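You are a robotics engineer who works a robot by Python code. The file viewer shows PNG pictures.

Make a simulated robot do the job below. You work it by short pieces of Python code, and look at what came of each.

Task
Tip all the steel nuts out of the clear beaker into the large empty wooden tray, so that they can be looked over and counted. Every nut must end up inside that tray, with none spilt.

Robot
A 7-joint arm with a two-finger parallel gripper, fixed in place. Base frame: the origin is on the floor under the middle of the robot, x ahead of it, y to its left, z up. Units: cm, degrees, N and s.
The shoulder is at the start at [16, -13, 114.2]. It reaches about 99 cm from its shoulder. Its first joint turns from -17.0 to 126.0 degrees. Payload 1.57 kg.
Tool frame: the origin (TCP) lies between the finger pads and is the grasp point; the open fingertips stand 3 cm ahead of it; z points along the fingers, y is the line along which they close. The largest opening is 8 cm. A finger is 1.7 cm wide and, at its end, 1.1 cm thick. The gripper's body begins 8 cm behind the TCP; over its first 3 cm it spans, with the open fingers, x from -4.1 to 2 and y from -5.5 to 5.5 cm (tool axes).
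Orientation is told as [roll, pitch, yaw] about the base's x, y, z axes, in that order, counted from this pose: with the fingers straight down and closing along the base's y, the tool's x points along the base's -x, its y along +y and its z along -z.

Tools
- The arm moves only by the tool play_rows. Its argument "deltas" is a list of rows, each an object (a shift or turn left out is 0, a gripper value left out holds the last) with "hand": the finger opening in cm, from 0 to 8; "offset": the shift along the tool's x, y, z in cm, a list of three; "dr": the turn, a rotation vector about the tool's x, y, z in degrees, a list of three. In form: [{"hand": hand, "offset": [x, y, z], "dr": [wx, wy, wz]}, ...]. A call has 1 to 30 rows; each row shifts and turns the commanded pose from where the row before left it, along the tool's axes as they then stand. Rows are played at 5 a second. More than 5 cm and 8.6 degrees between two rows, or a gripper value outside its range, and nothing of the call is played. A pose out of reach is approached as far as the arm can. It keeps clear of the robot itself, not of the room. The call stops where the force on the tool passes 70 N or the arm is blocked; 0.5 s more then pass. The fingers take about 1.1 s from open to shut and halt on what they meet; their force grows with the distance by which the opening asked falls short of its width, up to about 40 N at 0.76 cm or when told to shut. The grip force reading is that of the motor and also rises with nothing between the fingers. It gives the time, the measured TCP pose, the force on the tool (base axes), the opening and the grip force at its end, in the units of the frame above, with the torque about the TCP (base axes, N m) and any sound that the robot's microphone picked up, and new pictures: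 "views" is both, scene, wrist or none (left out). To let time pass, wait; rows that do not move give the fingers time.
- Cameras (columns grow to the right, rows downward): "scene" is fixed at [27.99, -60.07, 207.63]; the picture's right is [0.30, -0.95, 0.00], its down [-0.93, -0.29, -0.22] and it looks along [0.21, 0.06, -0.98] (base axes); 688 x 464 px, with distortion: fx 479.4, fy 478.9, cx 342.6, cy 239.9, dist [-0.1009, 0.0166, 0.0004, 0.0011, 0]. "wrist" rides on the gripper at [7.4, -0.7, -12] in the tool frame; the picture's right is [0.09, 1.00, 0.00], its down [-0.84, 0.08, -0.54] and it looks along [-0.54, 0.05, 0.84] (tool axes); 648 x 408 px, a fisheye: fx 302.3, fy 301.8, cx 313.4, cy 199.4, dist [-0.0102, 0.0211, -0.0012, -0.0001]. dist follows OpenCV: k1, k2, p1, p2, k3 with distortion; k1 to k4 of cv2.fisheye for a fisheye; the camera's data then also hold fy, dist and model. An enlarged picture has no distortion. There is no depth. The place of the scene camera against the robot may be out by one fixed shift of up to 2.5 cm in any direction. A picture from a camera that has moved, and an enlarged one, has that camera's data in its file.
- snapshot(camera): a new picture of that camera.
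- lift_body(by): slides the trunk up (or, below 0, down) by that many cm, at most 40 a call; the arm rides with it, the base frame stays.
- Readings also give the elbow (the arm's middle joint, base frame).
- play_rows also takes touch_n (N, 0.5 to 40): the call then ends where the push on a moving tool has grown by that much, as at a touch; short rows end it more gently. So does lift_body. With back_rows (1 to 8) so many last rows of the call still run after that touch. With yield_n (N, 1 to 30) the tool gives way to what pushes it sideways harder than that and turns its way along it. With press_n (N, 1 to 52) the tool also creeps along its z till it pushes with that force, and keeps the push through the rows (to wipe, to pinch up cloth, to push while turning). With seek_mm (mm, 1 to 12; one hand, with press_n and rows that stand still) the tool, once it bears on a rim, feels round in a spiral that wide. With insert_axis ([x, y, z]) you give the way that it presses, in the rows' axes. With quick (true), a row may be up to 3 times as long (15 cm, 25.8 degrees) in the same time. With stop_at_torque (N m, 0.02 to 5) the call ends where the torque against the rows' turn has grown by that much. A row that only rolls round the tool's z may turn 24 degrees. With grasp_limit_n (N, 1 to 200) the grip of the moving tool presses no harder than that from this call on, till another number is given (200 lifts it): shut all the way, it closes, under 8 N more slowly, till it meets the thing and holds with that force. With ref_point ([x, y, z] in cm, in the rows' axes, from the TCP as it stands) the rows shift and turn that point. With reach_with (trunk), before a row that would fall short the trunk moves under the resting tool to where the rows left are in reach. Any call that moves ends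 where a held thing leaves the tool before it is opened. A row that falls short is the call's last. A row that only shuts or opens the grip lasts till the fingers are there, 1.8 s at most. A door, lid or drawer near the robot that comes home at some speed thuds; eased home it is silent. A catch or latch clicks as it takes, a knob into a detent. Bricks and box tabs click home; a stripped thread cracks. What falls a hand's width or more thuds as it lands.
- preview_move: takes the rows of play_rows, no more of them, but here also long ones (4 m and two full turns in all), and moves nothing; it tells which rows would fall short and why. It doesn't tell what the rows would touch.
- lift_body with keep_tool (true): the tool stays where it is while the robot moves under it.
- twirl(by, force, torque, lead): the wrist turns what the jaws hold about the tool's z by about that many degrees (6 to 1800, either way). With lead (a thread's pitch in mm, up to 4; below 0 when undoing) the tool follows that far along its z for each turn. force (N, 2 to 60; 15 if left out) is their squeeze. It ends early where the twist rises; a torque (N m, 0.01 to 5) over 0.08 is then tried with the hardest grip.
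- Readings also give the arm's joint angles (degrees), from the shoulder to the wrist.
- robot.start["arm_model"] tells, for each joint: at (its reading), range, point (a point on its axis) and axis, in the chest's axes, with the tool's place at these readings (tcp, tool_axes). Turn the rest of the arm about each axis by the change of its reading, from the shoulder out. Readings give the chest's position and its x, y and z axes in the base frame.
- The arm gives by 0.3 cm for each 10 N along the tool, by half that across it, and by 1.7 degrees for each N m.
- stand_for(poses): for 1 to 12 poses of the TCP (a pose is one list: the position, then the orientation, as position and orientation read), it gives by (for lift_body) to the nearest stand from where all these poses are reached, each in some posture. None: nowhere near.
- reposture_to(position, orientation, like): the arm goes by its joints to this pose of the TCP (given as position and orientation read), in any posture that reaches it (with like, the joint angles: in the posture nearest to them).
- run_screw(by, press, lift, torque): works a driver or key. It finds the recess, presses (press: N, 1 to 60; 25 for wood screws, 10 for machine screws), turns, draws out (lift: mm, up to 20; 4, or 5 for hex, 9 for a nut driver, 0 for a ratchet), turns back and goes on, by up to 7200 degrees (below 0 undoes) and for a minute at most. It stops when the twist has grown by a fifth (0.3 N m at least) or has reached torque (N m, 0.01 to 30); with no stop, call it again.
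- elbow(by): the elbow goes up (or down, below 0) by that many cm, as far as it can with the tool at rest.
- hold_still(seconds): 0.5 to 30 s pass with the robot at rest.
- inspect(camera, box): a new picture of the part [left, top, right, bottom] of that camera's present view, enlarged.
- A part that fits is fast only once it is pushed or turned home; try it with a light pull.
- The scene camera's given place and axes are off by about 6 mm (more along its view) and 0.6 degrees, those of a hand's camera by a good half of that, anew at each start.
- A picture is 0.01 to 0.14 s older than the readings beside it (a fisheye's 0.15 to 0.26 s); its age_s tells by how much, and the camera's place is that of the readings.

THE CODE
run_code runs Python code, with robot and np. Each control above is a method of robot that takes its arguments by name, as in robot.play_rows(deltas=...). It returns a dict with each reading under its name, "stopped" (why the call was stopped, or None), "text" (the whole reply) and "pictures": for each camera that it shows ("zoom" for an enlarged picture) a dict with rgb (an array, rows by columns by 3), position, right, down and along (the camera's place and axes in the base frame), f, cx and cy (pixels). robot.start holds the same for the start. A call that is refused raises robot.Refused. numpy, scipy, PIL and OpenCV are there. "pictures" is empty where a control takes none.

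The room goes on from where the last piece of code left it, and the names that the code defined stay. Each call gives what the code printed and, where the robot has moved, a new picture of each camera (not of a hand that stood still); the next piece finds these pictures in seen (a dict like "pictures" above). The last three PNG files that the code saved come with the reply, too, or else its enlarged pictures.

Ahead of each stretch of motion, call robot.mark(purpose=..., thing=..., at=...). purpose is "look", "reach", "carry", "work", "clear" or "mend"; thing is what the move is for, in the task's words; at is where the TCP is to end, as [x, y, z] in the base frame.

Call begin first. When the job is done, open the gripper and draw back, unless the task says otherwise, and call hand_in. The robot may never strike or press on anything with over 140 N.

Request:
begin()

```text
The code runs in /workdir/runs/start0.
t: 0.0
position: [70.99, -3.41, 118.3]
orientation: [0.1, -0.1, 0.1]
ft_force: [-0.7, 0.0, 0.6]
wrist_torque: [0.0, 0.0, 0.01]
finger_gap: 8.02
grasp_force: 0.1
joint angles: [-11.8, 25.2, -2.9, 84.1, 1.3, 70.7, 8.8]
elbow: [36.34, -8.67, 149.1]
trunk travel left (down, up): [-71.7, 7.3]
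chest position: [16.01, 0.05, 114.14]
chest axes: [[1.0, 0.0002, -0.0006], [-0.0002, 1.0, -0.0003], [0.0006, 0.0003, 1.0]]
at 0 s; pictures: scene, wrist
```

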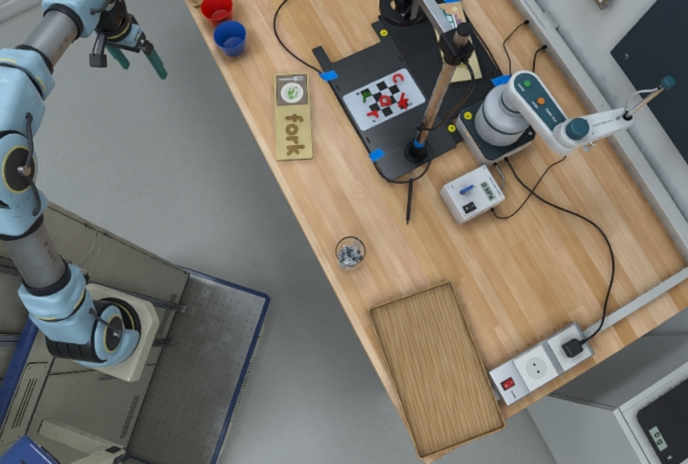

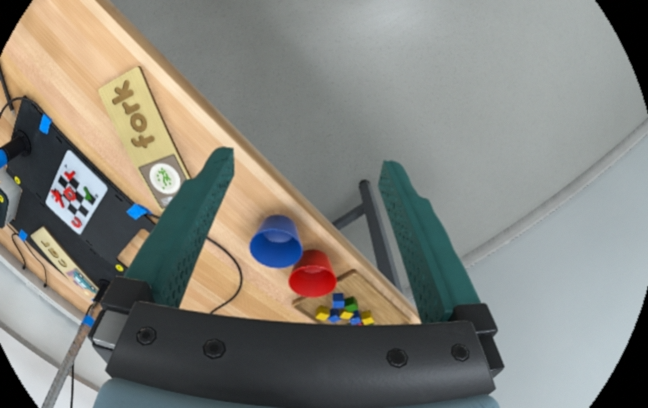

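```python
print(robot.start.keys())
for k,v in robot.start.items():
    if k not in ('pictures',): print(k, v)
for c,p in robot.start['pictures'].items():
    print(c, {k:(v if k!='rgb' else v.shape) for k,v in p.items()})
from PIL import Image
z1=robot.inspect(camera='scene', box=[310,215,390,290])
Image.fromarray(z1['pictures']['zoom']['rgb']).save('a.png')
z2=robot.inspect(camera='scene', box=[310,215,560,464])
Image.fromarray(z2['pictures']['zoom']['rgb']).save('b.png')
print(z1['text'])
print({k:(v if k!='rgb' else v.shape) for k,v in z1['pictures']['zoom'].items()})
```

```text
dict_keys(['stopped', 'text', 't', 'position', 'orientation', 'ft_force', 'wrist_torque', 'finger_gap', 'grasp_force', 'joint angles', 'elbow', 'trunk travel left (down, up)', 'chest position', 'chest axes', 'pictures', 'arm_model'])
stopped None
text t: 0.0
position: [70.99, -3.41, 118.3]
orientation: [0.1, -0.1, 0.1]
ft_force: [-0.7, 0.0, 0.6]
wrist_torque: [0.0, 0.0, 0.01]
finger_gap: 8.02
grasp_force: 0.1
joint angles: [-11.8, 25.2, -2.9, 84.1, 1.3, 70.7, 8.8]
elbow: [36.34, -8.67, 149.1]
trunk travel left (down, up): [-71.7, 7.3]
chest position: [16.01, 0.05, 114.14]
chest axes: [[1.0, 0.0002, -0.0006], [-0.0002, 1.0, -0.0003], [0.0006, 0.0003, 1.0]]
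t 0.0
position [70.99, -3.41, 118.3]
orientation [0.1, -0.1, 0.1]
ft_force [-0.7, 0.0, 0.6]
wrist_torque [0.0, 0.0, 0.01]
finger_gap 8.02
grasp_force 0.1
joint angles [-11.8, 25.2, -2.9, 84.1, 1.3, 70.7, 8.8]
elbow [36.34, -8.67, 149.1]
trunk travel left (down, up) [-71.7, 7.3]
chest position [16.01, 0.05, 114.14]
chest axes [[1.0, 0.0002, -0.0006], [-0.0002, 1.0, -0.0003], [0.0006, 0.0003, 1.0]]
arm_model {'at': [-11.83, 25.2, -2.92, 84.13, 1.3, 70.71, 8.75], 'range': [[-15.0, 124.0], [-18.0, 155.0], [-147.0, 147.0], [2.0, 147.0], [-164.0, 164.0], [-115.0, 115.0], [-172.0, 172.0]], 'point': [[-0.06, -13.03, -9.96], [-0.06, -13.03, 0.04], [4.97, -11.98, 10.98], [20.2, -9.0, 34.84], [32.12, -7.07, 34.76], [54.78, -3.59, 26.75], [54.79, -3.59, 19.75]], 'axis': [[0.0006, 0.0003, -1.0], [-0.205, 0.9788, 0.0002], [0.4162, 0.087, 0.9051], [-0.1595, 0.987, -0.0215], [0.933, 0.1436, -0.3299], [-0.1521, 0.9884, -0.0001], [0.0005, 0.0, -1.0]], 'slides': [False, False, False, False, False, False, False], 'tcp': [54.8, -3.59, 4.25], 'tool_axes': [[-1.0, 0.0001, -0.0005], [0.0001, 1.0, 0.0], [0.0005, 0.0, -1.0]]}
scene {'position': array([ 27.99, -60.07, 207.63]), 'right': array([ 0.2997, -0.954 ,  0.    ]), 'down': array([-0.9317, -0.2927, -0.2152]), 'along': array([ 0.2053,  0.0645, -0.9766]), 'f': 479.4, 'cx': 342.6, 'cy': 239.9, 'fy': 478.9, 'dist': array([-0.1009,  0.0166,  0.0004,  0.0011,  0.    ]), 'model': 'radial', 'age_s': 0.096, 'rgb': (464, 688, 3)}
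wrist {'position': array([ 63.64,  -4.11, 130.4 ]), 'right': array([-9.190e-02,  9.957e-01, -3.000e-04]), 'down': array([0.8367, 0.0774, 0.5421]), 'along': array([ 0.5398,  0.0495, -0.8403]), 'f': 302.3, 'cx': 313.4, 'cy': 199.4, 'fy': 301.8, 'dist': array([-0.0102,  0.0211, -0.0012, -0.0001]), 'model': 'fisheye', 'age_s': 0.217, 'rgb': (408, 648, 3)}
6.10 times; it has an f, cx and cy of its own
{'position': array([ 27.99, -60.07, 207.63]), 'right': array([ 0.2997, -0.954 ,  0.    ]), 'down': array([-0.9317, -0.2927, -0.2152]), 'along': array([ 0.2053,  0.0645, -0.9766]), 'f': 2922.6, 'cx': 298.8, 'cy': 152.1, 'age_s': 0.096, 'rgb': (459, 688, 3)}
at 0 s; pictures: a.png, b.png
```

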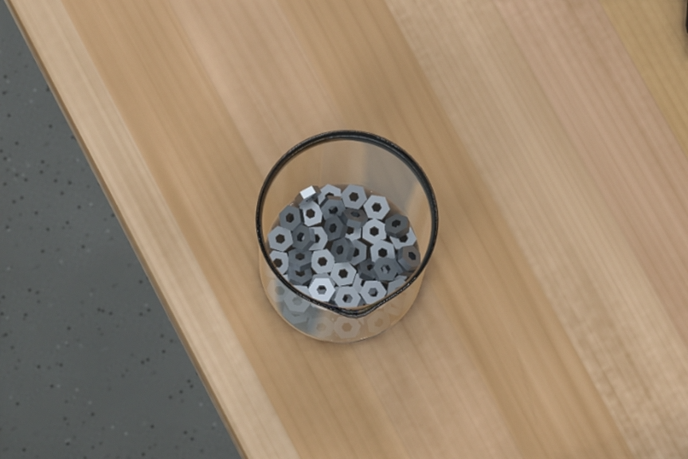

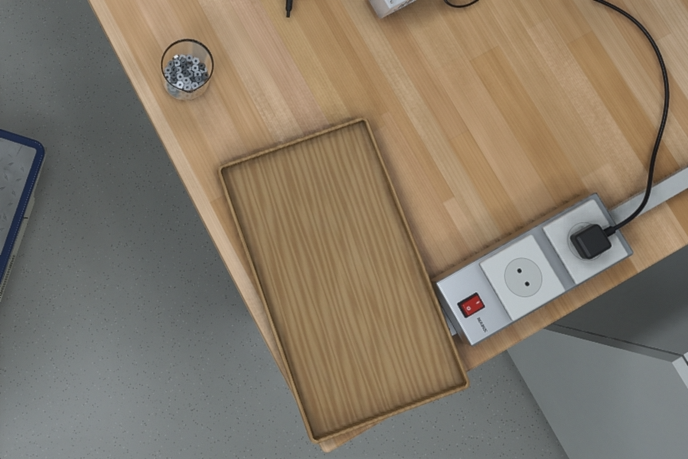

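```python
import cv2
def ray(p,u,v):
    f=p['f']; fy=p.get('fy',f)
    K=np.array([[f,0,p['cx']],[0,fy,p['cy']],[0,0,1.]])
    pt=np.array([[[u,v]]],float)
    m=p.get('model')
    if m=='fisheye': x,y=cv2.fisheye.undistortPoints(pt,K,np.array(p['dist'],float))[0,0]
    elif m=='radial': x,y=cv2.undistortPoints(pt,K,np.array(p['dist'],float))[0,0]
    else: x,y=(u-p['cx'])/f,(v-p['cy'])/fy
    d=x*np.array(p['right'])+y*np.array(p['down'])+np.array(p['along'])
    return np.array(p['position'],float), d/np.linalg.norm(d)
def onz(p,u,v,z):
    o,d=ray(p,u,v); return o+d*(z-o[2])/d[2]
def proj(p,P):
    P=np.atleast_2d(np.array(P,float))-np.array(p['position'])
    c=np.stack([P@np.array(p['right']),P@np.array(p['down']),P@np.array(p['along'])],1)
    f=p['f']; fy=p.get('fy',f)
    K=np.array([[f,0,p['cx']],[0,fy,p['cy']],[0,0,1.]])
    m=p.get('model')
    if m=='fisheye':
        r=np.hypot(c[:,0],c[:,1]); th=np.arctan2(r,c[:,2]); k=p['dist']
        td=th*(1+k[0]*th**2+k[1]*th**4+k[2]*th**6+k[3]*th**8)
        return np.stack([f*td*c[:,0]/r+p['cx'],fy*td*c[:,1]/r+p['cy']],1)
    d=np.array(p['dist'],float) if m=='radial' else np.zeros(5)
    return cv2.projectPoints(c,np.zeros(3),np.zeros(3),K,d)[0][:,0]
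def tri(*rays):
    A=np.zeros((3,3));b=np.zeros(3)
    for o,d in rays:
        M=np.eye(3)-np.outer(d,d);A+=M;b+=M@o
    X=np.linalg.solve(A,b)
    return X,[np.linalg.norm(np.cross(X-o,d)) for o,d in rays]
S0=robot.start['pictures']['scene'];W0=robot.start['pictures']['wrist']
zs=robot.inspect(camera='scene', box=[250,50,430,170])['pictures']['zoom']
zw=robot.inspect(camera='wrist', box=[20,55,230,245])['pictures']['zoom']
Image.fromarray(zs['rgb']).save('a.png');Image.fromarray(zw['rgb']).save('b.png')
print({k:(v if k!='rgb' else v.shape) for k,v in zw.items()})
```

```text
{'position': array([ 63.64,  -4.11, 130.4 ]), 'right': array([-9.190e-02,  9.957e-01, -3.000e-04]), 'down': array([0.8367, 0.0774, 0.5421]), 'along': array([ 0.5398,  0.0495, -0.8403]), 'f': 482.7, 'cx': 785.6, 'cy': 463.0, 'age_s': 0.217, 'rgb': (648, 648, 3)}
at 0 s; pictures: a.png, b.png
```

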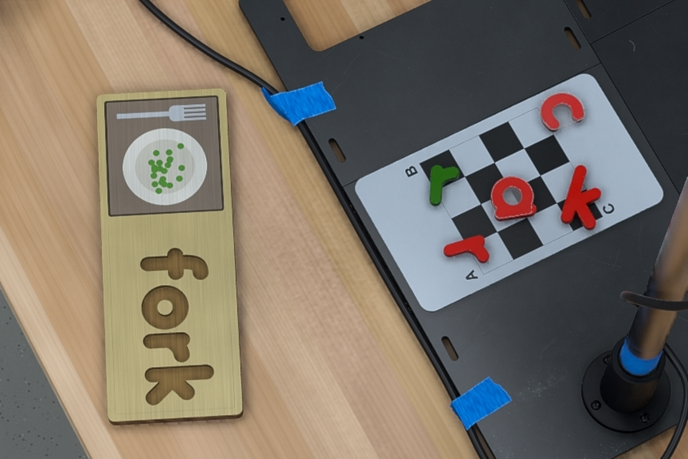

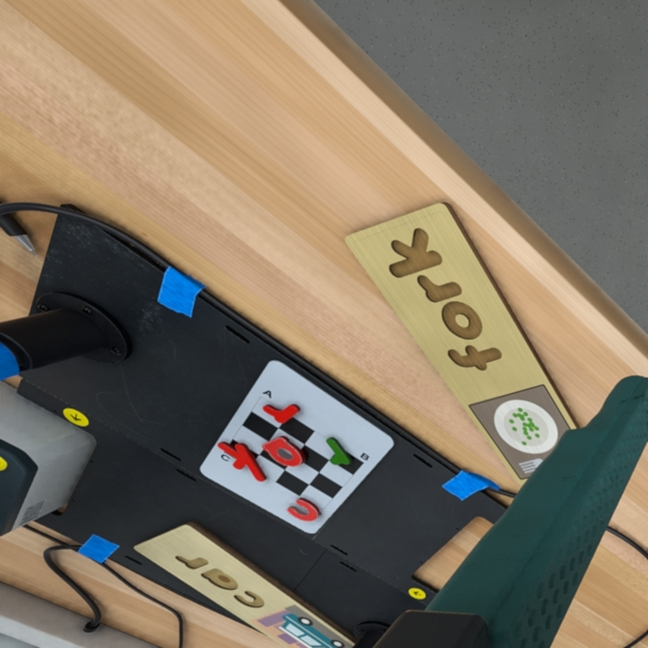

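```python
pairs={'plate':((164.5,166),(526,426)),'fork k corner L':((108,421),(445,201)),'fork k corner R':((243,415),(344,237)),
'pic corner':((223,209),(469,405)),'pic cornerL':((109,216),(544,384)),'o':((165,307),(461,321)),'tape1':((481,402),(179,291)),'tape2':((303,103),(467,485)),'a':((512,196),(283,452))}
for k,(a,b) in pairs.items():
    X,e=tri(ray(zs,*a),ray(zw,*b)); print(k,X.round(2),np.round(e,2))
```

```text
plate [ 87.87 -26.73  89.88] [0.08 0.08]
fork k corner L [ 68.68 -29.17  89.24] [0.43 0.43]
fork k corner R [ 72.08 -38.06  88.85] [0.37 0.37]
pic corner [ 86.18 -31.78  89.53] [0.02 0.02]
pic cornerL [ 83.05 -24.17  89.99] [0.11 0.11]
o [ 77.85 -30.25  89.63] [0.27 0.27]
tape1 [ 78.   -53.91  88.5 ] [0.12 0.12]
tape2 [ 96.1  -34.68  89.18] [0.14 0.14]
a [ 93.32 -51.57  89.54] [0.11 0.11]
at 0 s; pictures: none, as the robot has not moved
```

```python
Z1=z1['pictures']['zoom'];Z2=z2['pictures']['zoom']
zt=88.5
for n,uv in dict(a=(219,167),b=(366,118),c=(468,386),d=(313,443)).items(): print('tray',n,onz(Z2,*uv,zt+2).round(1))
for n,uv in dict(e1=(90,0),e2=(324,451),e3=(688,245)).items(): print('table',n,onz(Z2,*uv,zt).round(1))
for n,uv in dict(a=(437,283),b=(597,194),c=(632,253),d=(472,344)).items(): print('strip',n,onz(Z2,*uv,zt+5).round(1))
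# beaker base
for uv in [(260,268),(341,342),(422,270)]: print('base',onz(Z1,*uv,zt).round(2))
for h in (7,8,9,10,11,12):
    L=onz(Z1,256,222,zt+h);R=onz(Z1,439,222,zt+h);T=onz(Z1,347,130,zt+h);sp=onz(Z1,357,317,zt+h)
    print(h,((L+R)/2).round(2),np.linalg.norm(L-R).round(2),T.round(2),sp.round(2))
print(onz(Z1,341,261,zt))
Image.fromarray(Z1['rgb'][110:360,220:470]).resize((1000,1000),Image.LANCZOS).save('a.png')
z3=robot.inspect(camera='scene', box=[380,0,688,260])['pictures']['zoom']
Image.fromarray(z3['rgb']).save('b.png')
```

```text
tray a [ 38.1 -63.5  90.5]
tray b [ 50.7 -81.   90.5]
tray c [  20.8 -102.5   90.5]
tray d [  8.1 -85.1  90.5]
table e1 [ 55.8 -38.6  88.5]
table e2 [  7.3 -87.1  88.5]
table e3 [  47.4 -127.8   88.5]
strip a [ 32.1 -94.7  93.5]
strip b [  49.5 -112.3   93.5]
strip c [  43.4 -118.1   93.5]
strip d [  26.1 -100.7   93.5]
base [ 47.87 -52.14  88.5 ]
base [ 45.92 -56.26  88.5 ]
base [ 49.8  -58.56  88.5 ]
7 [ 49.46 -55.32  95.5 ] 7.15 [ 52.98 -54.21  95.5 ] [ 45.99 -56.78  95.5 ]
8 [ 49.27 -55.36  96.5 ] 7.09 [ 52.76 -54.26  96.5 ] [ 45.83 -56.81  96.5 ]
9 [ 49.08 -55.4   97.5 ] 7.02 [ 52.53 -54.31  97.5 ] [ 45.67 -56.84  97.5 ]
10 [ 48.89 -55.45  98.5 ] 6.96 [ 52.31 -54.36  98.5 ] [ 45.51 -56.87  98.5 ]
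11 [ 48.7  -55.49  99.5 ] 6.9 [ 52.09 -54.42  99.5 ] [ 45.35 -56.9   99.5 ]
12 [ 48.51 -55.53 100.5 ] 6.83 [ 51.87 -54.47 100.5 ] [ 45.19 -56.93 100.5 ]
[ 49.15266207 -55.2523063   88.5       ]
at 0 s; pictures: a.png, b.png
```

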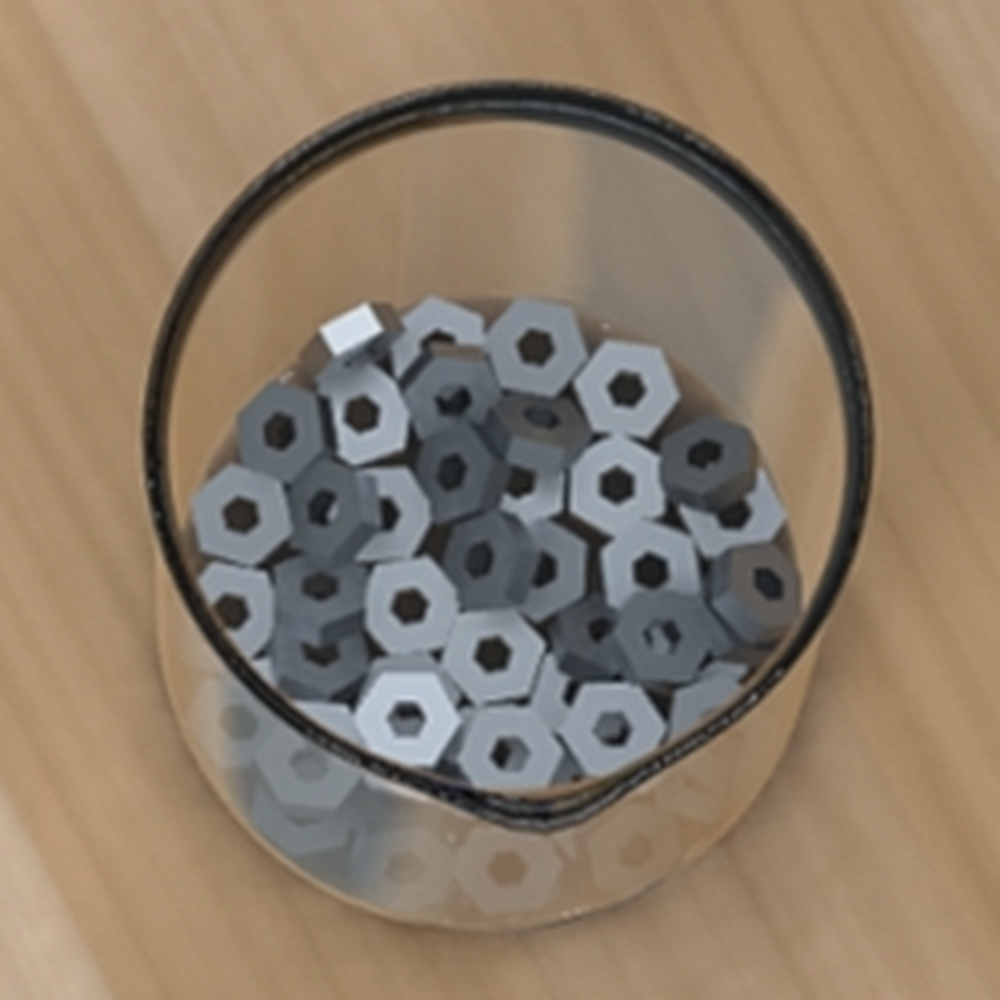

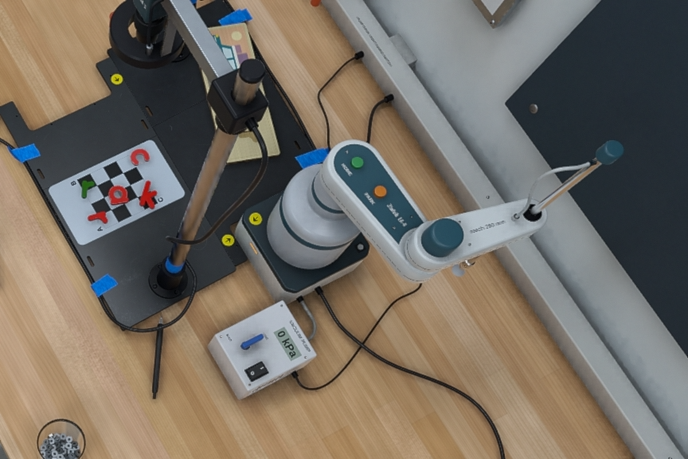

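```python
zg=robot.inspect(camera='scene', box=[60,0,190,90])['pictures']['zoom']
Image.fromarray(zg['rgb']).save('a.png')
zt1=robot.inspect(camera='scene', box=[360,270,470,345])['pictures']['zoom']
Image.fromarray(zt1['rgb']).save('b.png')
zt2=robot.inspect(camera='scene', box=[405,390,515,464])['pictures']['zoom']
Image.fromarray(zt2['rgb']).save('c.png')
```

```text
at 0 s; pictures: a.png, b.png, c.png
```

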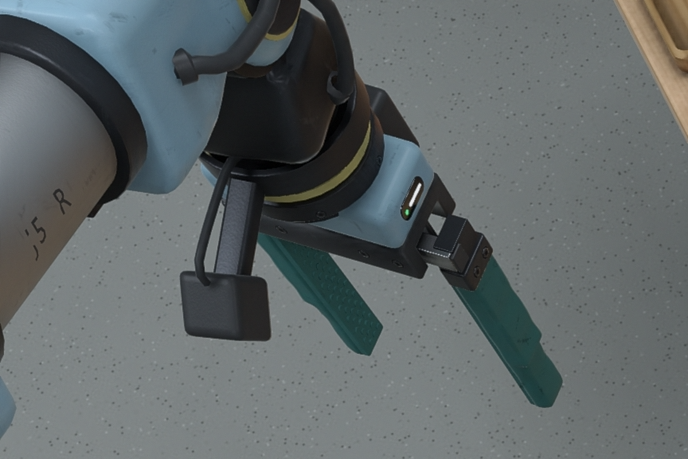

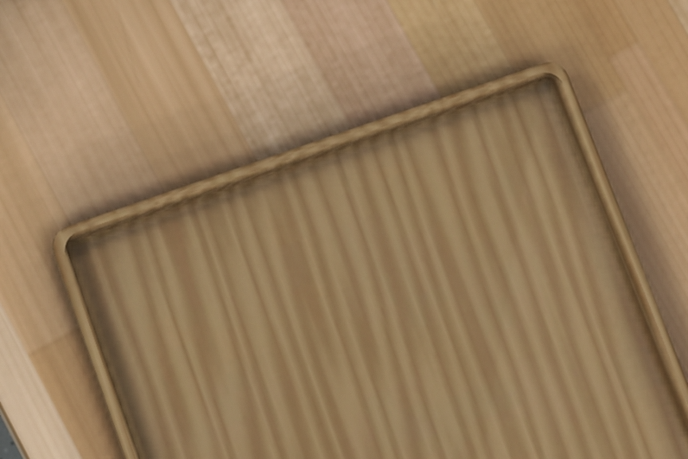

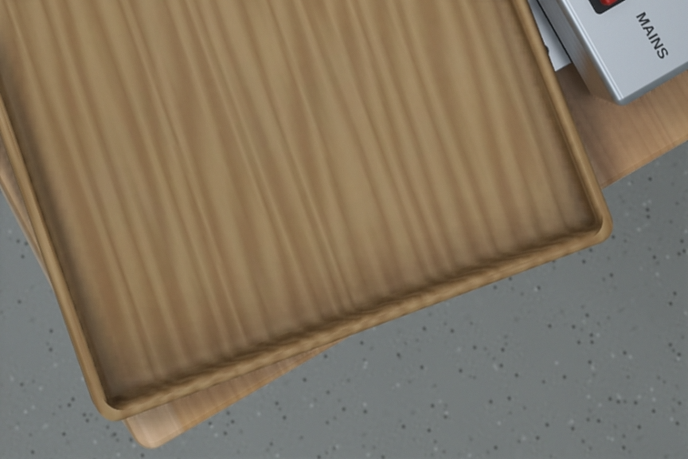

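```python
from scipy.spatial.transform import Rotation as Rot, Slerp
AM=robot.start['arm_model']
R0=np.diag([-1.,1,-1])
def ori2R(o): return Rot.from_euler('xyz',o,degrees=True).as_matrix()@R0
def R2ori(R): return Rot.from_matrix(R@R0.T).as_euler('xyz',degrees=True)
CH=np.array(robot.start['chest position'])
def fk(q,ch=None):
    ch=CH if ch is None else ch
    R=np.eye(3);t=np.zeros(3);pts=[];axs=[]
    for i in range(7):
        a=np.array(AM['axis'][i]);a/=np.linalg.norm(a);p=np.array(AM['point'][i])
        pts.append(R@p+t+ch);axs.append(R@a)
        Ri=Rot.from_rotvec(a*np.radians(q[i]-AM['at'][i])).as_matrix()
        t=R@(p-Ri@p)+t;R=R@Ri
    return R@np.array(AM['tcp'])+t+ch, R@np.array(AM['tool_axes']).T, np.array(pts),np.array(axs)
LIM=np.array(AM['range'])
def ik(P,R,q):
    q=np.array(q,float)
    for _ in range(100):
        p,r,pts,axs=fk(q)
        e=np.r_[(P-p)/30,Rot.from_matrix(R@r.T).as_rotvec()]
        if np.linalg.norm(e)<1e-4:break
        J=np.vstack([np.cross(axs,p-pts).T/30,axs.T])
        dq=J.T@np.linalg.solve(J@J.T+1e-4*np.eye(6),e)
        dq*=min(1,0.2/np.abs(dq).max())
        q=np.clip(q+np.degrees(dq),LIM[:,0],LIM[:,1])
    return q,np.linalg.norm(e)
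def az(a): return np.array([np.cos(np.radians(a)),np.sin(np.radians(a)),0])
UP=np.array([0,0,1.])
def graspR(psi,al): return ori2R([0,-(90-al),psi])
def rows_from(P,R,poses):
    rows=[]
    for p,r in poses:
        rows.append({'offset':[float(v) for v in R.T@(p-P)],'dr':[float(v) for v in Rot.from_matrix(R.T@r).as_rotvec(degrees=True)]})
        P,R=p,r
    return rows
print(graspR(-85,22).round(3))
B=np.array([49.2,-55.3,88.5]);HB=8.8;RB=3.5
def pourpose(Rg,Pg,B,lipaz0,pouraz,th,lip):
    # beaker rotation: yaw to pouraz, then tilt by th
    Rb=Rot.from_rotvec(np.cross(UP,az(pouraz))*np.radians(th)).as_matrix()@Rot.from_euler('z',pouraz-lipaz0,degrees=True).as_matrix()
    lip0=B+UP*HB+az(lipaz0)*RB
    return lip+Rb@(Pg-lip0),Rb@Rg,Rb
q0=robot.start['joint angles'];P0=np.array(robot.start['position']);Rs=ori2R(robot.start['orientation'])
for psi,al in [(-85,22),(-75,20),(-90,20)]:
    Rg=graspR(psi,al);Pg=B+UP*4.6
    Pp=Pg-12*Rg[:,2]
    q=q0
    sl=Slerp([0,1],Rot.from_matrix([Rs,Rg]))
    for s in np.linspace(0,1,15): q,e=ik(P0+(Pp-P0)*s,sl(s).as_matrix(),q)
    print(psi,al,'pre',q.round(0),round(e,4),fk(q)[2][3].round(0))
    q,e=ik(Pg,Rg,q);print(' grasp',q.round(0),round(e,4),fk(q)[2][3].round(0),fk(q)[2][5].round(0))
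    for th,h in [(0,14),(30,12),(60,8),(90,4),(110,3),(130,3)]:
        P,R,Rb=pourpose(Rg,Pg,B,203,205,th,np.array([33,-80.5,88.5+h]))
        q,e=ik(P,R,q);print('  ',th,P.round(1),R[:,2].round(2),q.round(0),round(e,4),fk(q)[2][3].round(0),fk(q)[2][5].round(0))
```

```text
[[-0.033  0.996  0.081]
 [ 0.373  0.087 -0.924]
 [-0.927  0.    -0.375]]
-85 22 pre [  47.   47.   31.  141. -118.   89.  172.] 0.001 [ 39. -35. 139.]
 grasp [  55.   53.   23.  129. -132.   81.  167.] 0.0 [ 37. -40. 135.] [ 47. -35. 102.]
   0 [ 36.2 -79.   98.3] [ 0.11 -0.92 -0.37] [  78.   48.   12.  112. -160.   50.  163.] 0.0 [ 23. -45. 138.] [ 34. -58. 107.]
   30 [ 37.7 -78.3  98.6] [ 0.32 -0.82 -0.47] [ 108.   56.   47.  112. -164.   42.  163.] 0.0003 [  8. -47. 134.] [ 31. -60. 109.]
   60 [ 37.9 -78.2  97.4] [ 0.54 -0.72 -0.44] [ 124.   77.   68.  109. -164.   31.  161.] 0.0432 [ -3. -48. 122.] [ 27. -62. 107.]
   90 [ 36.8 -78.7  96. ] [ 0.71 -0.64 -0.29] [ 124.   95.   77.  107. -164.   16.  166.] 0.4463 [ -3. -48. 110.] [ 29. -62. 102.]
   110 [ 35.5 -79.3  96.2] [ 0.78 -0.61 -0.14] [ 124.  105.   81.  105. -163.    6.  172.] 0.657 [ -3. -47. 103.] [ 30. -61.  99.]
   130 [ 33.9 -80.1  96.9] [ 0.8  -0.6   0.02] [ 124.  112.   83.  103. -149.   -3.  169.] 0.8149 [ -2. -46.  99.] [ 31. -61.  96.]
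-75 20 pre [  55.   50.   32.  147. -134.   97.  172.] 0.0319 [ 37. -39. 137.]
 grasp [  61.   55.   25.  133. -147.   85.  165.] 0.0 [ 34. -43. 135.] [ 44. -35. 101.]
   0 [ 36.2 -79.   98.3] [ 0.27 -0.9  -0.34] [ 115.   68.   57.  113. -164.   55.  122.] 0.1235 [  3. -49. 127.] [ 30. -59. 106.]
   30 [ 37.7 -78.3  98.6] [ 0.45 -0.82 -0.36] [ 124.   88.   77.  113. -164.   46.  119.] 0.1281 [ -3. -49. 115.] [ 30. -59. 107.]
   60 [ 37.9 -78.2  97.4] [ 0.6  -0.75 -0.28] [ 124.  101.   83.  111. -164.   33.  131.] 0.3833 [ -3. -48. 106.] [ 31. -59. 104.]
   90 [ 36.8 -78.7  96. ] [ 0.7  -0.7  -0.13] [ 124.  114.   86.  109. -164.   19.  144.] 0.6396 [ -1. -46.  98.] [ 32. -58.  99.]
   110 [ 35.5 -79.3  96.2] [ 0.73 -0.69 -0.01] [ 124.  121.   88.  108. -163.   11.  154.] 0.7984 [ -0. -44.  93.] [ 33. -58.  96.]
   130 [ 33.9 -80.1  96.9] [ 0.71 -0.7   0.12] [ 124.  127.   90.  108. -156.    5.  160.] 0.9422 [  1. -42.  90.] [ 34. -56.  94.]
-90 20 pre [  43.   49.   30.  136. -111.   91.  172.] 0.0115 [ 41. -34. 138.]
 grasp [  51.   54.   21.  126. -126.   83.  168.] 0.0 [ 39. -39. 135.] [ 49. -34. 101.]
   0 [ 36.2 -79.   98.3] [ 0.03 -0.94 -0.34] [  75.   49.   10.  111. -153.   54.  163.] 0.0 [ 25. -45. 138.] [ 35. -58. 106.]
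   30 [ 37.7 -78.3  98.6] [ 0.23 -0.85 -0.48] [  98.   51.   37.  111. -159.   43.  172.] 0.0001 [ 13. -46. 137.] [ 32. -59. 109.]
   60 [ 37.9 -78.2  97.4] [ 0.47 -0.74 -0.49] [ 120.   69.   61.  110. -163.   33.  172.] 0.0 [ -0. -48. 127.] [ 27. -62. 108.]
   90 [ 36.8 -78.7  96. ] [ 0.68 -0.64 -0.37] [ 124.   89.   74.  106. -162.   18.  172.] 0.3327 [ -3. -48. 114.] [ 28. -63. 104.]
   110 [ 35.5 -79.3  96.2] [ 0.77 -0.6  -0.23] [ 124.   98.   79.  104. -155.    8.  172.] 0.5736 [ -3. -48. 107.] [ 29. -63. 101.]
   130 [ 33.9 -80.1  96.9] [ 0.82 -0.57 -0.06] [ 124.  105.   80.  102. -138.   -3.  167.] 0.7294 [ -3. -47. 103.] [ 29. -63.  98.]
at 0 s; pictures: none, as the robot has not moved
```

```python
def handpts():
    pts=[]
    for x in (-4.1,2):
        for y in (-5.5,5.5):
            for z in (-8,-11): pts.append([x,y,z])
    for x in (5.5,9.8):
        for y in (-2.3,1):
            for z in (-11,-15): pts.append([x,y,z])
    for a in range(0,360,30):
        for z in (-13,-17,-22.5): pts.append([5.5*np.cos(np.radians(a)),5.5*np.sin(np.radians(a)),z])
    return np.array(pts)
HP=handpts()
FP=np.array([[x,y,z] for x in (-.85,.85) for y in (-4.6,4.6) for z in (3,-4)])
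for psi,al,paz in [(-85,22,205),(-90,22,205),(-95,22,205),(-90,20,200)]:
    Rg=graspR(psi,al);Pg=B+UP*4.6
    Pp=Pg-13*Rg[:,2]
    q,e=ik(Pp,Rg,[30,40,0,138,50,-85,-10]);qp=q.copy()
    print(psi,al,'pre',Pp.round(1),q.round(0),round(e,4),fk(q)[2][3].round(0))
    q,e=ik(Pg,Rg,q);print(' grasp',q.round(0),round(e,4),fk(q)[2][3].round(0),fk(q)[2][5].round(0),'low',((HP@Rg.T+Pg)[:,2].min()-88.5).round(1))
    for th,h in [(0,14),(30,12),(60,8),(90,4),(100,3),(110,3),(120,3),(130,3)]:
        P,R,Rb=pourpose(Rg,Pg,B,203,paz,th,np.array([33,-80.5,88.5+h]))
        q,e=ik(P,R,q);print('  ',th,P.round(1),R[:,2].round(2),q.round(0),round(e,4),fk(q)[2][3].round(0),fk(q)[2][5].round(0),'low',((HP@R.T+P)[:,2].min()-88.5).round(1),((FP@R.T+P)[:,2].min()-88.5).round(1))
    if psi==-90 and al==22:
        for s in np.linspace(0,1,11):
            p,r,pts,_=fk(np.array(q0)*(1-s)+qp*s);print('    path',p.round(0),r[:,2].round(2),pts[5].round(0),pts[3].round(0))
```

```text
-85 22 pre [ 48.1 -43.3  98. ] [ 28.  41.  12. 141.  66. -76.  -1.] 0.0 [ 42. -26. 142.]
 grasp [ 38.  50.   4. 129.  51. -69.  -3.] 0.0 [ 42. -33. 137.] [ 47. -35. 102.] low -0.4
   0 [ 36.2 -79.   98.3] [ 0.11 -0.92 -0.37] [ 63.  47.  -7. 112.  17. -46.  -1.] 0.0 [ 30. -42. 139.] [ 34. -58. 107.] low 4.8 7.9
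   30 [ 37.7 -78.3  98.6] [ 0.32 -0.82 -0.47] [ 80.  45.  10. 112.  -1. -38.  25.] 0.0 [ 22. -44. 140.] [ 31. -60. 109.] low 6.9 5.9
   60 [ 37.9 -78.2  97.4] [ 0.54 -0.72 -0.44] [102.  52.  30. 109. -24. -34.  52.] 0.0 [ 11. -47. 136.] [ 26. -62. 107.] low 7.2 3.5
   90 [ 36.8 -78.7  96. ] [ 0.71 -0.64 -0.29] [121.  70.  50. 104. -48. -28.  76.] 0.0 [ -1. -48. 126.] [ 21. -64. 102.] low 4.1 2.2
   100 [ 36.2 -79.   95.7] [ 0.75 -0.62 -0.22] [124.  75.  53. 102. -59. -27.  89.] 0.0001 [ -4. -48. 122.] [ 19. -65. 101.] low 2.6 2.0
   110 [ 35.5 -79.3  96.2] [ 0.78 -0.61 -0.14] [124.  76.  51. 101. -69. -32. 107.] 0.0001 [ -4. -48. 122.] [ 18. -66.  99.] low 2.2 2.8
   120 [ 34.7 -79.7  96.6] [ 0.8  -0.6  -0.06] [124.  77.  50.  99. -75. -37. 120.] 0.0001 [ -4. -48. 121.] [ 17. -66.  98.] low 1.8 3.7
   130 [ 33.9 -80.1  96.9] [ 0.8  -0.6   0.02] [124.  78.  49.  97. -78. -43. 131.] 0.0001 [ -4. -48. 120.] [ 16. -67.  96.] low 1.3 4.4
-90 22 pre [ 49.2 -43.2  98. ] [ 27.  42.  12. 137.  74. -75.  -4.] 0.0 [ 43. -26. 142.]
 grasp [ 37.  50.   5. 126.  58. -69.  -5.] 0.0 [ 43. -33. 137.] [ 49. -34. 102.] low -0.4
   0 [ 36.2 -79.   98.3] [ 0.03 -0.93 -0.37] [ 61.  48.  -7. 111.  26. -46.  -5.] 0.0 [ 31. -42. 138.] [ 35. -58. 107.] low 4.8 7.9
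   30 [ 37.7 -78.3  98.6] [ 0.25 -0.83 -0.51] [ 78.  44.  10. 111.   9. -35.  20.] 0.0 [ 23. -43. 140.] [ 32. -60. 110.] low 7.5 5.9
   60 [ 37.9 -78.2  97.4] [ 0.49 -0.71 -0.5 ] [102.  52.  33. 109. -14. -28.  45.] 0.0 [ 11. -46. 137.] [ 27. -62. 109.] low 7.9 3.5
   90 [ 36.8 -78.7  96. ] [ 0.7  -0.62 -0.36] [124.  73.  57. 104. -37. -18.  63.] 0.0 [ -3. -47. 124.] [ 21. -65. 104.] low 4.7 2.1
   100 [ 36.2 -79.   95.7] [ 0.75 -0.59 -0.29] [124.  74.  55. 102. -60. -21.  93.] 0.0103 [ -3. -47. 123.] [ 19. -66. 102.] low 3.3 1.9
   110 [ 35.5 -79.3  96.2] [ 0.79 -0.57 -0.21] [124.  74.  52. 100. -74. -27. 115.] 0.0001 [ -4. -47. 123.] [ 18. -66. 101.] low 2.8 2.7
   120 [ 34.7 -79.7  96.6] [ 0.82 -0.56 -0.13] [124.  75.  50.  98. -81. -33. 130.] 0.0001 [ -4. -47. 122.] [ 16. -67.  99.] low 2.3 3.6
   130 [ 33.9 -80.1  96.9] [ 0.83 -0.55 -0.04] [124.  77.  49.  95. -85. -40. 141.] 0.0001 [ -4. -48. 121.] [ 15. -68.  98.] low 1.9 4.4
    path [ 71.  -4. 118.] [ 0.  0. -1.] [ 71.  -4. 141.] [ 36.  -9. 149.]
    path [ 74.  -3. 114.] [ 0.12  0.13 -0.98] [ 71.  -6. 136.] [ 37. -10. 148.]
    path [ 76.  -4. 110.] [ 0.26  0.2  -0.94] [ 70.  -9. 131.] [ 39. -11. 148.]
    path [ 79.  -7. 107.] [ 0.41  0.2  -0.89] [ 69. -12. 127.] [ 40. -13. 147.]
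    path [ 80. -11. 104.] [ 0.53  0.12 -0.84] [ 68. -14. 123.] [ 40. -14. 146.]
    path [ 79. -17. 101.] [ 0.61 -0.03 -0.79] [ 65. -16. 119.] [ 41. -16. 146.]
    path [ 77. -23.  99.] [ 0.63 -0.23 -0.75] [ 63. -18. 116.] [ 42. -18. 145.]
    path [ 72. -30.  97.] [ 0.56 -0.45 -0.7 ] [ 60. -20. 113.] [ 42. -20. 144.]
    path [ 66. -36.  96.] [ 0.41 -0.66 -0.63] [ 56. -21. 110.] [ 43. -22. 143.]
    path [ 58. -40.  96.] [ 0.22 -0.82 -0.52] [ 53. -22. 108.] [ 43. -24. 142.]
    path [ 49. -43.  98.] [-0.   -0.93 -0.37] [ 49. -22. 106.] [ 43. -26. 142.]
-95 22 pre [ 50.3 -43.3  98. ] [ 26.  43.  13. 132.  80. -76.  -8.] 0.0 [ 43. -26. 141.]
 grasp [ 36.  51.   5. 123.  65. -69.  -7.] 0.0001 [ 43. -33. 137.] [ 51. -35. 102.] low -0.4
   0 [ 36.2 -79.   98.3] [-0.05 -0.93 -0.37] [ 60.  48.  -6. 109.  35. -46. -10.] 0.0 [ 32. -41. 138.] [ 37. -58. 107.] low 4.8 7.9
   30 [ 37.7 -78.3  98.6] [ 0.17 -0.82 -0.54] [ 76.  44.   9. 110.  20. -32.  14.] 0.0 [ 24. -43. 141.] [ 34. -60. 111.] low 8.1 5.8
   60 [ 37.9 -78.2  97.4] [ 0.44 -0.7  -0.56] [102.  51.  34. 108.  -3. -24.  38.] 0.0 [ 11. -46. 137.] [ 28. -63. 110.] low 8.6 3.5
   90 [ 36.8 -78.7  96. ] [ 0.69 -0.58 -0.44] [124.  72.  59. 103. -22. -12.  51.] 0.0056 [ -3. -47. 124.] [ 22. -66. 106.] low 5.4 2.0
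   100 [ 36.2 -79.   95.7] [ 0.75 -0.55 -0.36] [124.  80.  65. 101. -37.  -7.  66.] 0.2078 [ -3. -48. 119.] [ 24. -66. 104.] low 3.9 1.8
   110 [ 35.5 -79.3  96.2] [ 0.8  -0.53 -0.28] [124.  90.  73. 101. -42.  -1.  69.] 0.4362 [ -3. -48. 113.] [ 26. -65. 103.] low 3.4 2.7
   120 [ 34.7 -79.7  96.6] [ 0.84 -0.51 -0.19] [124.  99.  79. 100. -31.   5.  59.] 0.5994 [ -3. -48. 107.] [ 28. -65. 101.] low 2.9 3.5
   130 [ 33.9 -80.1  96.9] [ 0.86 -0.5  -0.09] [124. 105.  82.  99. -18.  10.  48.] 0.6976 [ -3. -47. 103.] [ 29. -65.  99.] low 2.4 4.4
-90 20 pre [ 49.2 -43.1  97.5] [ 26.  44.  12. 137.  73. -78.  -3.] 0.0 [ 44. -26. 141.]
 grasp [ 36.  51.   4. 126.  58. -71.  -4.] 0.0001 [ 43. -33. 136.] [ 49. -34. 101.] low -0.8
   0 [ 36.3 -79.3  98.3] [-0.05 -0.94 -0.34] [ 59.  49.  -7. 109.  35. -48.  -8.] 0.0 [ 33. -42. 137.] [ 37. -58. 106.] low 4.4 8.0
   30 [ 37.8 -78.7  98.6] [ 0.16 -0.86 -0.48] [ 74.  45.   7. 110.  19. -38.  17.] 0.0 [ 25. -43. 140.] [ 34. -59. 109.] low 7.0 5.9
   60 [ 38.1 -78.7  97.4] [ 0.4  -0.77 -0.49] [ 96.  50.  27. 110.  -4. -34.  44.] 0.0 [ 14. -46. 137.] [ 29. -61. 108.] low 7.8 3.5
   90 [ 36.9 -79.1  96. ] [ 0.62 -0.7  -0.37] [117.  66.  49. 106. -27. -28.  65.] 0.0 [  1. -48. 128.] [ 23. -63. 104.] low 4.8 2.1
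   100 [ 36.3 -79.3  95.7] [ 0.67 -0.68 -0.3 ] [124.  74.  56. 105. -35. -25.  70.] 0.0 [ -3. -48. 123.] [ 21. -64. 102.] low 3.4 1.8
   110 [ 35.6 -79.6  96.2] [ 0.72 -0.66 -0.23] [124.  74.  54. 103. -51. -28.  94.] 0.0008 [ -3. -47. 123.] [ 19. -65. 101.] low 3.0 2.7
   120 [ 34.8 -79.9  96.6] [ 0.75 -0.65 -0.15] [124.  75.  51. 102. -62. -33. 113.] 0.0001 [ -4. -47. 122.] [ 18. -65. 100.] low 2.5 3.5
   130 [ 33.9 -80.2  96.9] [ 0.76 -0.64 -0.06] [124.  76.  49. 100. -69. -39. 127.] 0.0001 [ -4. -48. 121.] [ 17. -66.  98.] low 2.1 4.4
at 0 s; pictures: none, as the robot has not moved
```

```python
print('blue cup',onz(S0,230,37,97).round(1),'pole base',onz(S0,418,152,89).round(1))
Ppre=np.array([48.1,-42.5,102.5]);Rpre=graspR(-85,32)
qp,e=ik(Ppre,Rpre,[38,38,0,138,55,-65,-5]);print(qp.round(1),e,R2ori(Rpre))
for s in np.linspace(0,1,11):
    p,r,pts,_=fk(np.array(q0)*(1-s)+qp*s);print('path',p.round(0),r[:,2].round(2),'fing low',(FP@r.T+p)[:,2].min().round(1),'hand low',(HP@r.T+p)[:,2].min().round(1))
Rg=graspR(-85,23);Pg=B+UP*4.5
poses=[list(Ppre)+list(R2ori(Rpre)),list(Pg)+list(R2ori(Rg))]
for th,h in [(60,8),(100,3),(135,3)]:
    P,R,Rb=pourpose(Rg,Pg,B,206,205,th,np.array([33,-80.5,88.5+h]));poses.append(list(P)+list(R2ori(R)))
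print(robot.stand_for(poses=[[float(v) for v in p] for p in poses])['text'])
```

```text
blue cup [95.4 -7.2 97. ] pole base [ 81.8 -64.2  89. ]
[ 27.5  26.5   9.5 142.3  73.3 -58.  -14.6] 3.197538542319269e-05 [-6.36110936e-15 -5.80000000e+01 -8.50000000e+01]
path [ 71.  -4. 118.] [ 0.  0. -1.] fing low 115.4 hand low 126.4
path [ 73.  -4. 115.] [ 0.11  0.13 -0.99] fing low 111.4 hand low 122.0
path [ 75.  -5. 112.] [ 0.24  0.2  -0.95] fing low 108.3 hand low 118.3
path [ 76.  -8. 110.] [ 0.38  0.22 -0.9 ] fing low 105.7 hand low 115.0
path [ 77. -11. 108.] [ 0.5   0.16 -0.85] fing low 103.6 hand low 112.1
path [ 76. -16. 106.] [ 0.59  0.04 -0.81] fing low 101.6 hand low 109.6
path [ 74. -22. 104.] [ 0.62 -0.14 -0.77] fing low 100.0 hand low 107.0
path [ 70. -29. 103.] [ 0.59 -0.34 -0.73] fing low 98.7 hand low 104.4
path [ 64. -34. 102.] [ 0.48 -0.54 -0.69] fing low 98.0 hand low 102.3
path [ 57. -39. 102.] [ 0.3  -0.72 -0.63] fing low 98.4 hand low 100.7
path [ 48. -42. 103.] [ 0.07 -0.84 -0.53] fing low 100.2 hand low 100.0
by: 0.0
at 0 s; pictures: scene, wrist
```

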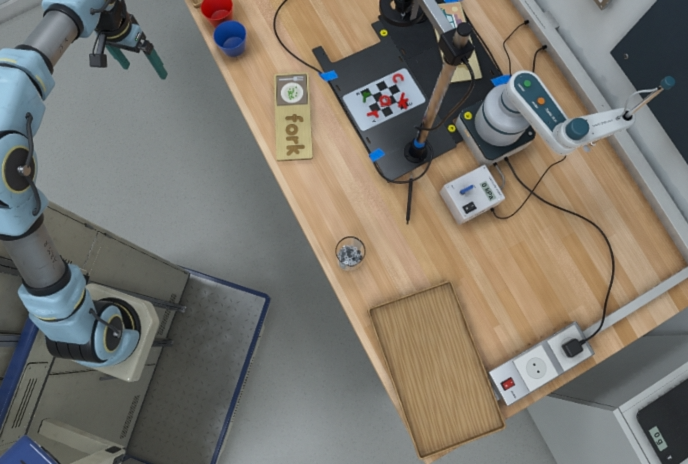

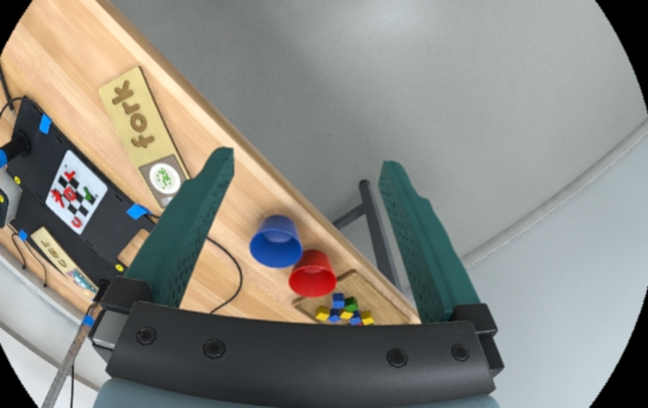

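```python
Ppre=np.array([48.2,-43.5,101.8]);Rpre=graspR(-85,31)
qp,e=ik(Ppre,Rpre,[34,30,2,140,62,-60,-10]);print(qp.round(1),e)
robot.mark(purpose='reach',thing='clear beaker',at=[float(v) for v in Pg])
r=robot.reposture_to(position=[float(v) for v in Ppre],orientation=[float(v) for v in R2ori(Rpre)],like=[float(v) for v in qp])
print(r['text'])
```

```text
[ 27.2  28.4   7.8 141.7  70.9 -58.6 -12.6] 2.5297828673750323e-08
t: 3.6
position: [48.17, -43.41, 101.71]
orientation: [-0.5, -59.1, -84.6]
ft_force: [0.5, -0.2, -0.4]
wrist_torque: [0.0, 0.02, 0.0]
finger_gap: 8.02
grasp_force: 0.1
joint angles: [26.6, 28.4, 7.2, 141.8, 70.9, -58.5, -12.5]
elbow: [36.43, -22.76, 147.75]
trunk travel left (down, up): [-71.7, 7.3]
chest position: [16.0, -0.0, 114.15]
chest axes: [[1.0, -0.0001, -0.0004], [0.0001, 1.0, 0.0], [0.0004, 0.0, 1.0]]
at 4 s; pictures: scene, wrist
```

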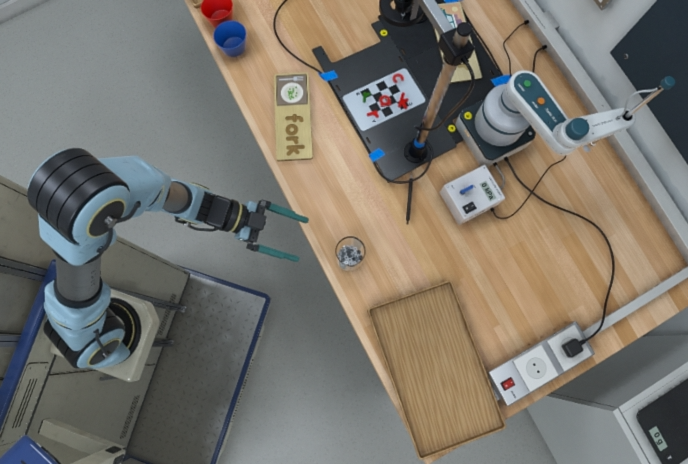

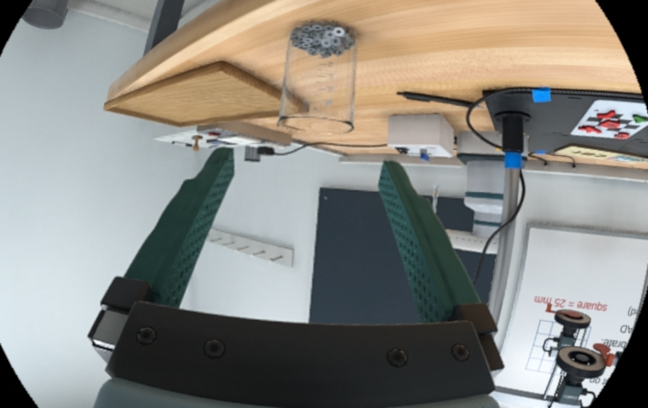

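```python
r1=r
W1=seen['wrist'];S1=seen['scene']
print({k:(v if k!='rgb' else v.shape) for k,v in W1.items()})
wb=robot.inspect(camera='wrist', box=[250,10,390,145])['pictures']['zoom']
wt=robot.inspect(camera='wrist', box=[95,45,320,165])['pictures']['zoom']
sf=robot.inspect(camera='scene', box=[245,190,375,280])['pictures']['zoom']
for n,p in zip('abc',(wb,wt,sf)): Image.fromarray(p['rgb']).save(n+'.png');print(p['rgb'].shape,p['f'],p['cx'],p['cy'])
P=np.array(r['position']);R=ori2R(r['orientation'])
print(proj(sf,[P+R@np.array([0,y,3]) for y in (-5.1,-4,4,5.1)]))
```

```text
{'position': array([ 46.32, -29.5 , 101.61]), 'right': array([ 0.9876,  0.1325, -0.0839]), 'down': array([0.0788, 0.0436, 0.996 ]), 'along': array([ 0.1356, -0.9902,  0.0326]), 'f': 302.3, 'cx': 313.4, 'cy': 199.4, 'fy': 301.8, 'dist': array([-0.0102,  0.0211, -0.0012, -0.0001]), 'model': 'fisheye', 'age_s': 0.211, 'rgb': (408, 648, 3)}
(648, 648, 3) 1151.1 293.0 857.7
(648, 648, 3) 639.0 632.4 584.3
(459, 688, 3) 2425.4 510.3 254.2
[[322.5235851  362.28159382]
 [328.20504557 338.77148675]
 [368.79752245 170.79821942]
 [374.2809616  148.10753232]]
at 4 s; pictures: a.png, b.png, c.png
```

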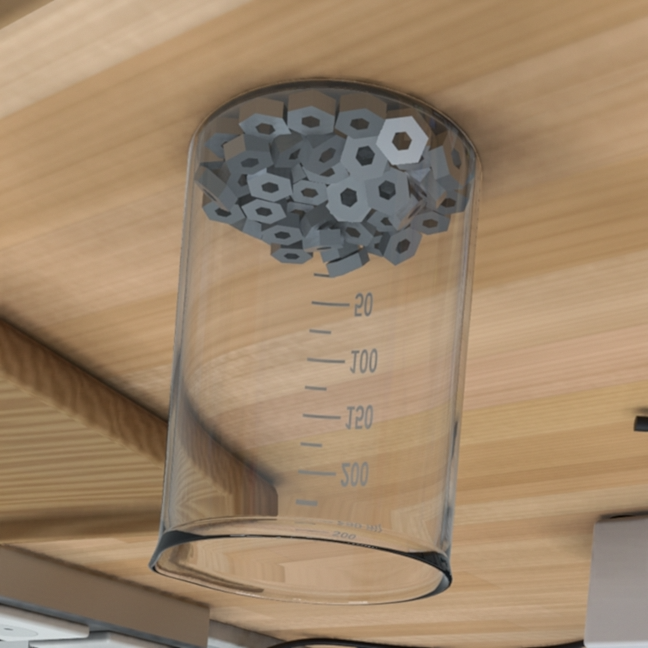

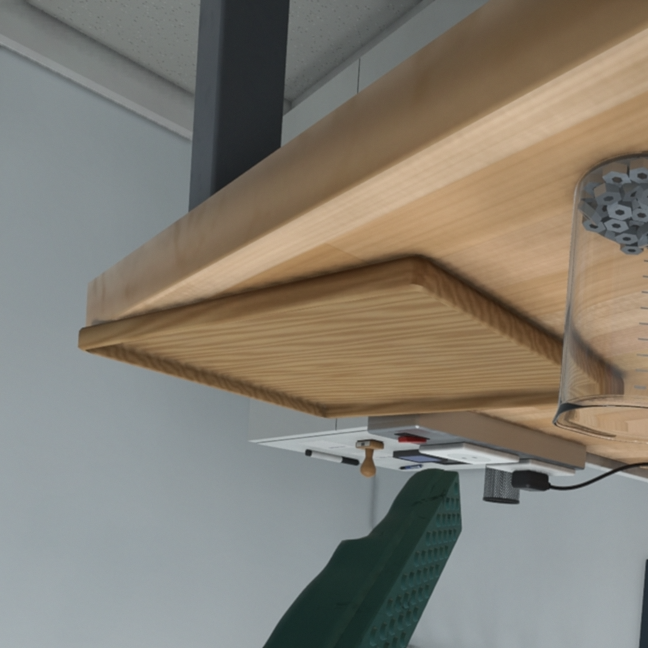

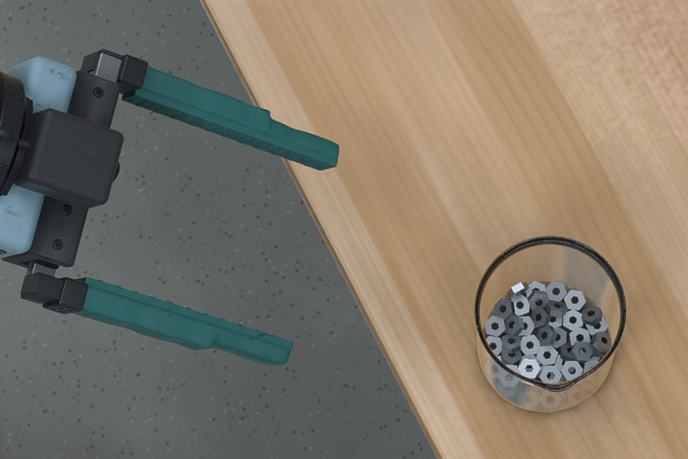

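```python
wm=robot.inspect(camera='wrist', box=[380,70,560,175])['pictures']['zoom']
wc=robot.inspect(camera='wrist', box=[520,70,648,160])['pictures']['zoom']
sm=robot.inspect(camera='scene', box=[355,125,520,235])['pictures']['zoom']
for n,p in zip('abc',(wm,wc,sm)): Image.fromarray(p['rgb']).save(n+'.png');print(p['rgb'].shape,p['f'],p['cx'],p['cy'])
wf=robot.inspect(camera='wrist', box=[190,110,430,230])['pictures']['zoom']
```

```text
(648, 648, 3) 697.3 -156.9 563.9
(648, 648, 3) 326.0 -51.3 698.9
(459, 688, 3) 1957.1 -50.3 478.6
at 4 s; pictures: a.png, b.png, c.png
```

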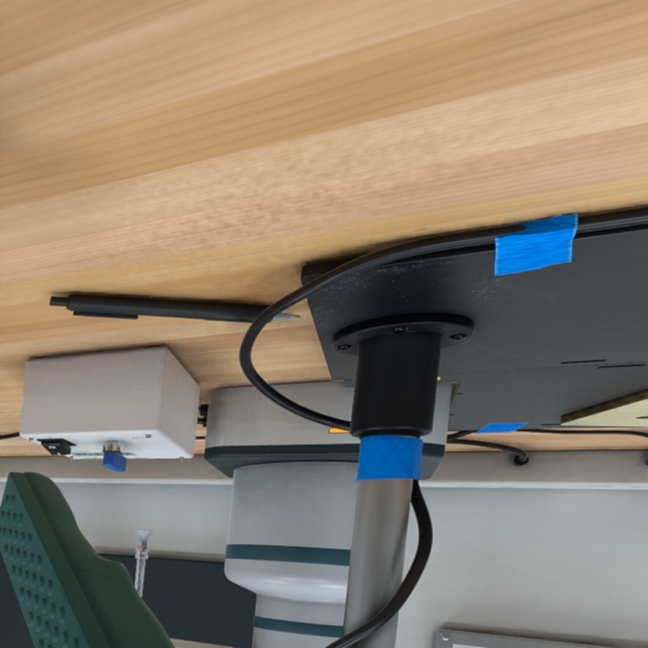

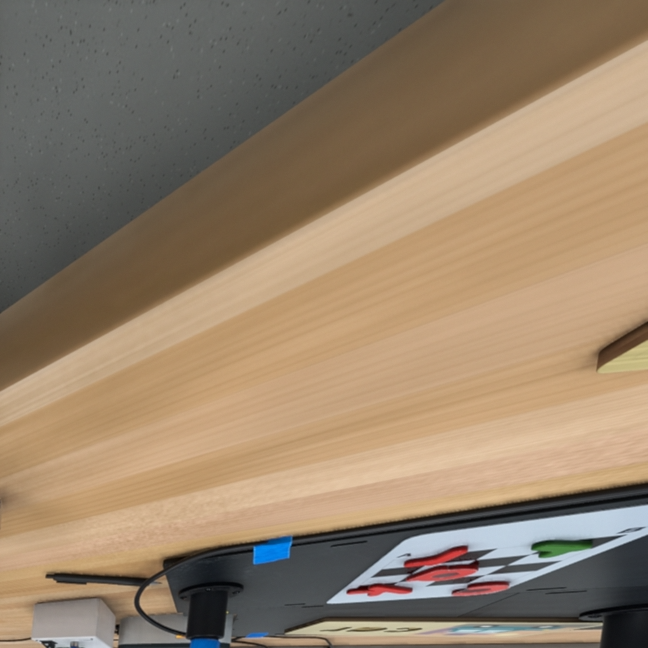

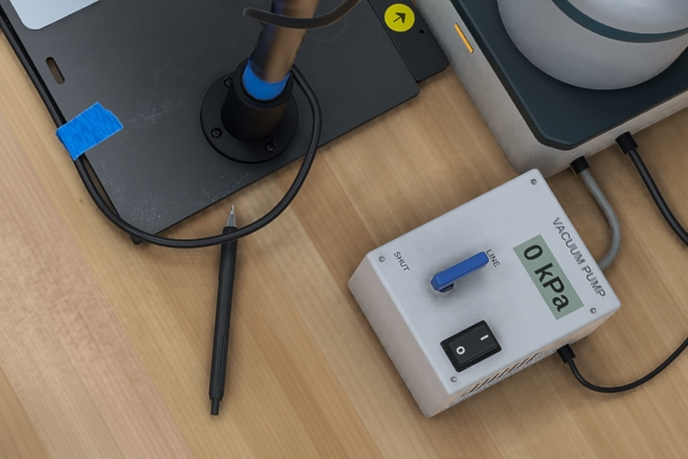

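```python
im=wf['rgb'].copy()
for x in (-.85,0,.85):
  for y in (-5.1,-4,4,5.1):
    u,v=proj(wf,P+R@np.array([x,y,3]))[0];cv2.circle(im,(int(round(u)),int(round(v))),2,(255,0,0),-1);print(x,y,round(u,1),round(v,1))
Image.fromarray(im).resize((1296,1296),Image.LANCZOS).crop((0,300,1296,1000)).save('a.png')
wt2=robot.inspect(camera='wrist', box=[195,40,255,100])['pictures']['zoom']
wt3=robot.inspect(camera='wrist', box=[95,70,195,140])['pictures']['zoom']
Image.fromarray(wt2['rgb']).save('b.png');Image.fromarray(wt3['rgb']).save('c.png')
```

```text
-0.85 -5.1 103.1 330.0
-0.85 -4 152.5 334.1
-0.85 4 502.7 362.7
-0.85 5.1 549.6 366.6
0 -5.1 100.2 295.3
0 -4 151.0 299.6
0 4 510.8 329.9
0 5.1 558.9 333.9
0.85 -5.1 97.1 258.6
0.85 -4 149.4 263.2
0.85 4 519.4 295.1
0.85 5.1 568.8 299.4
at 4 s; pictures: a.png, b.png, c.png
```

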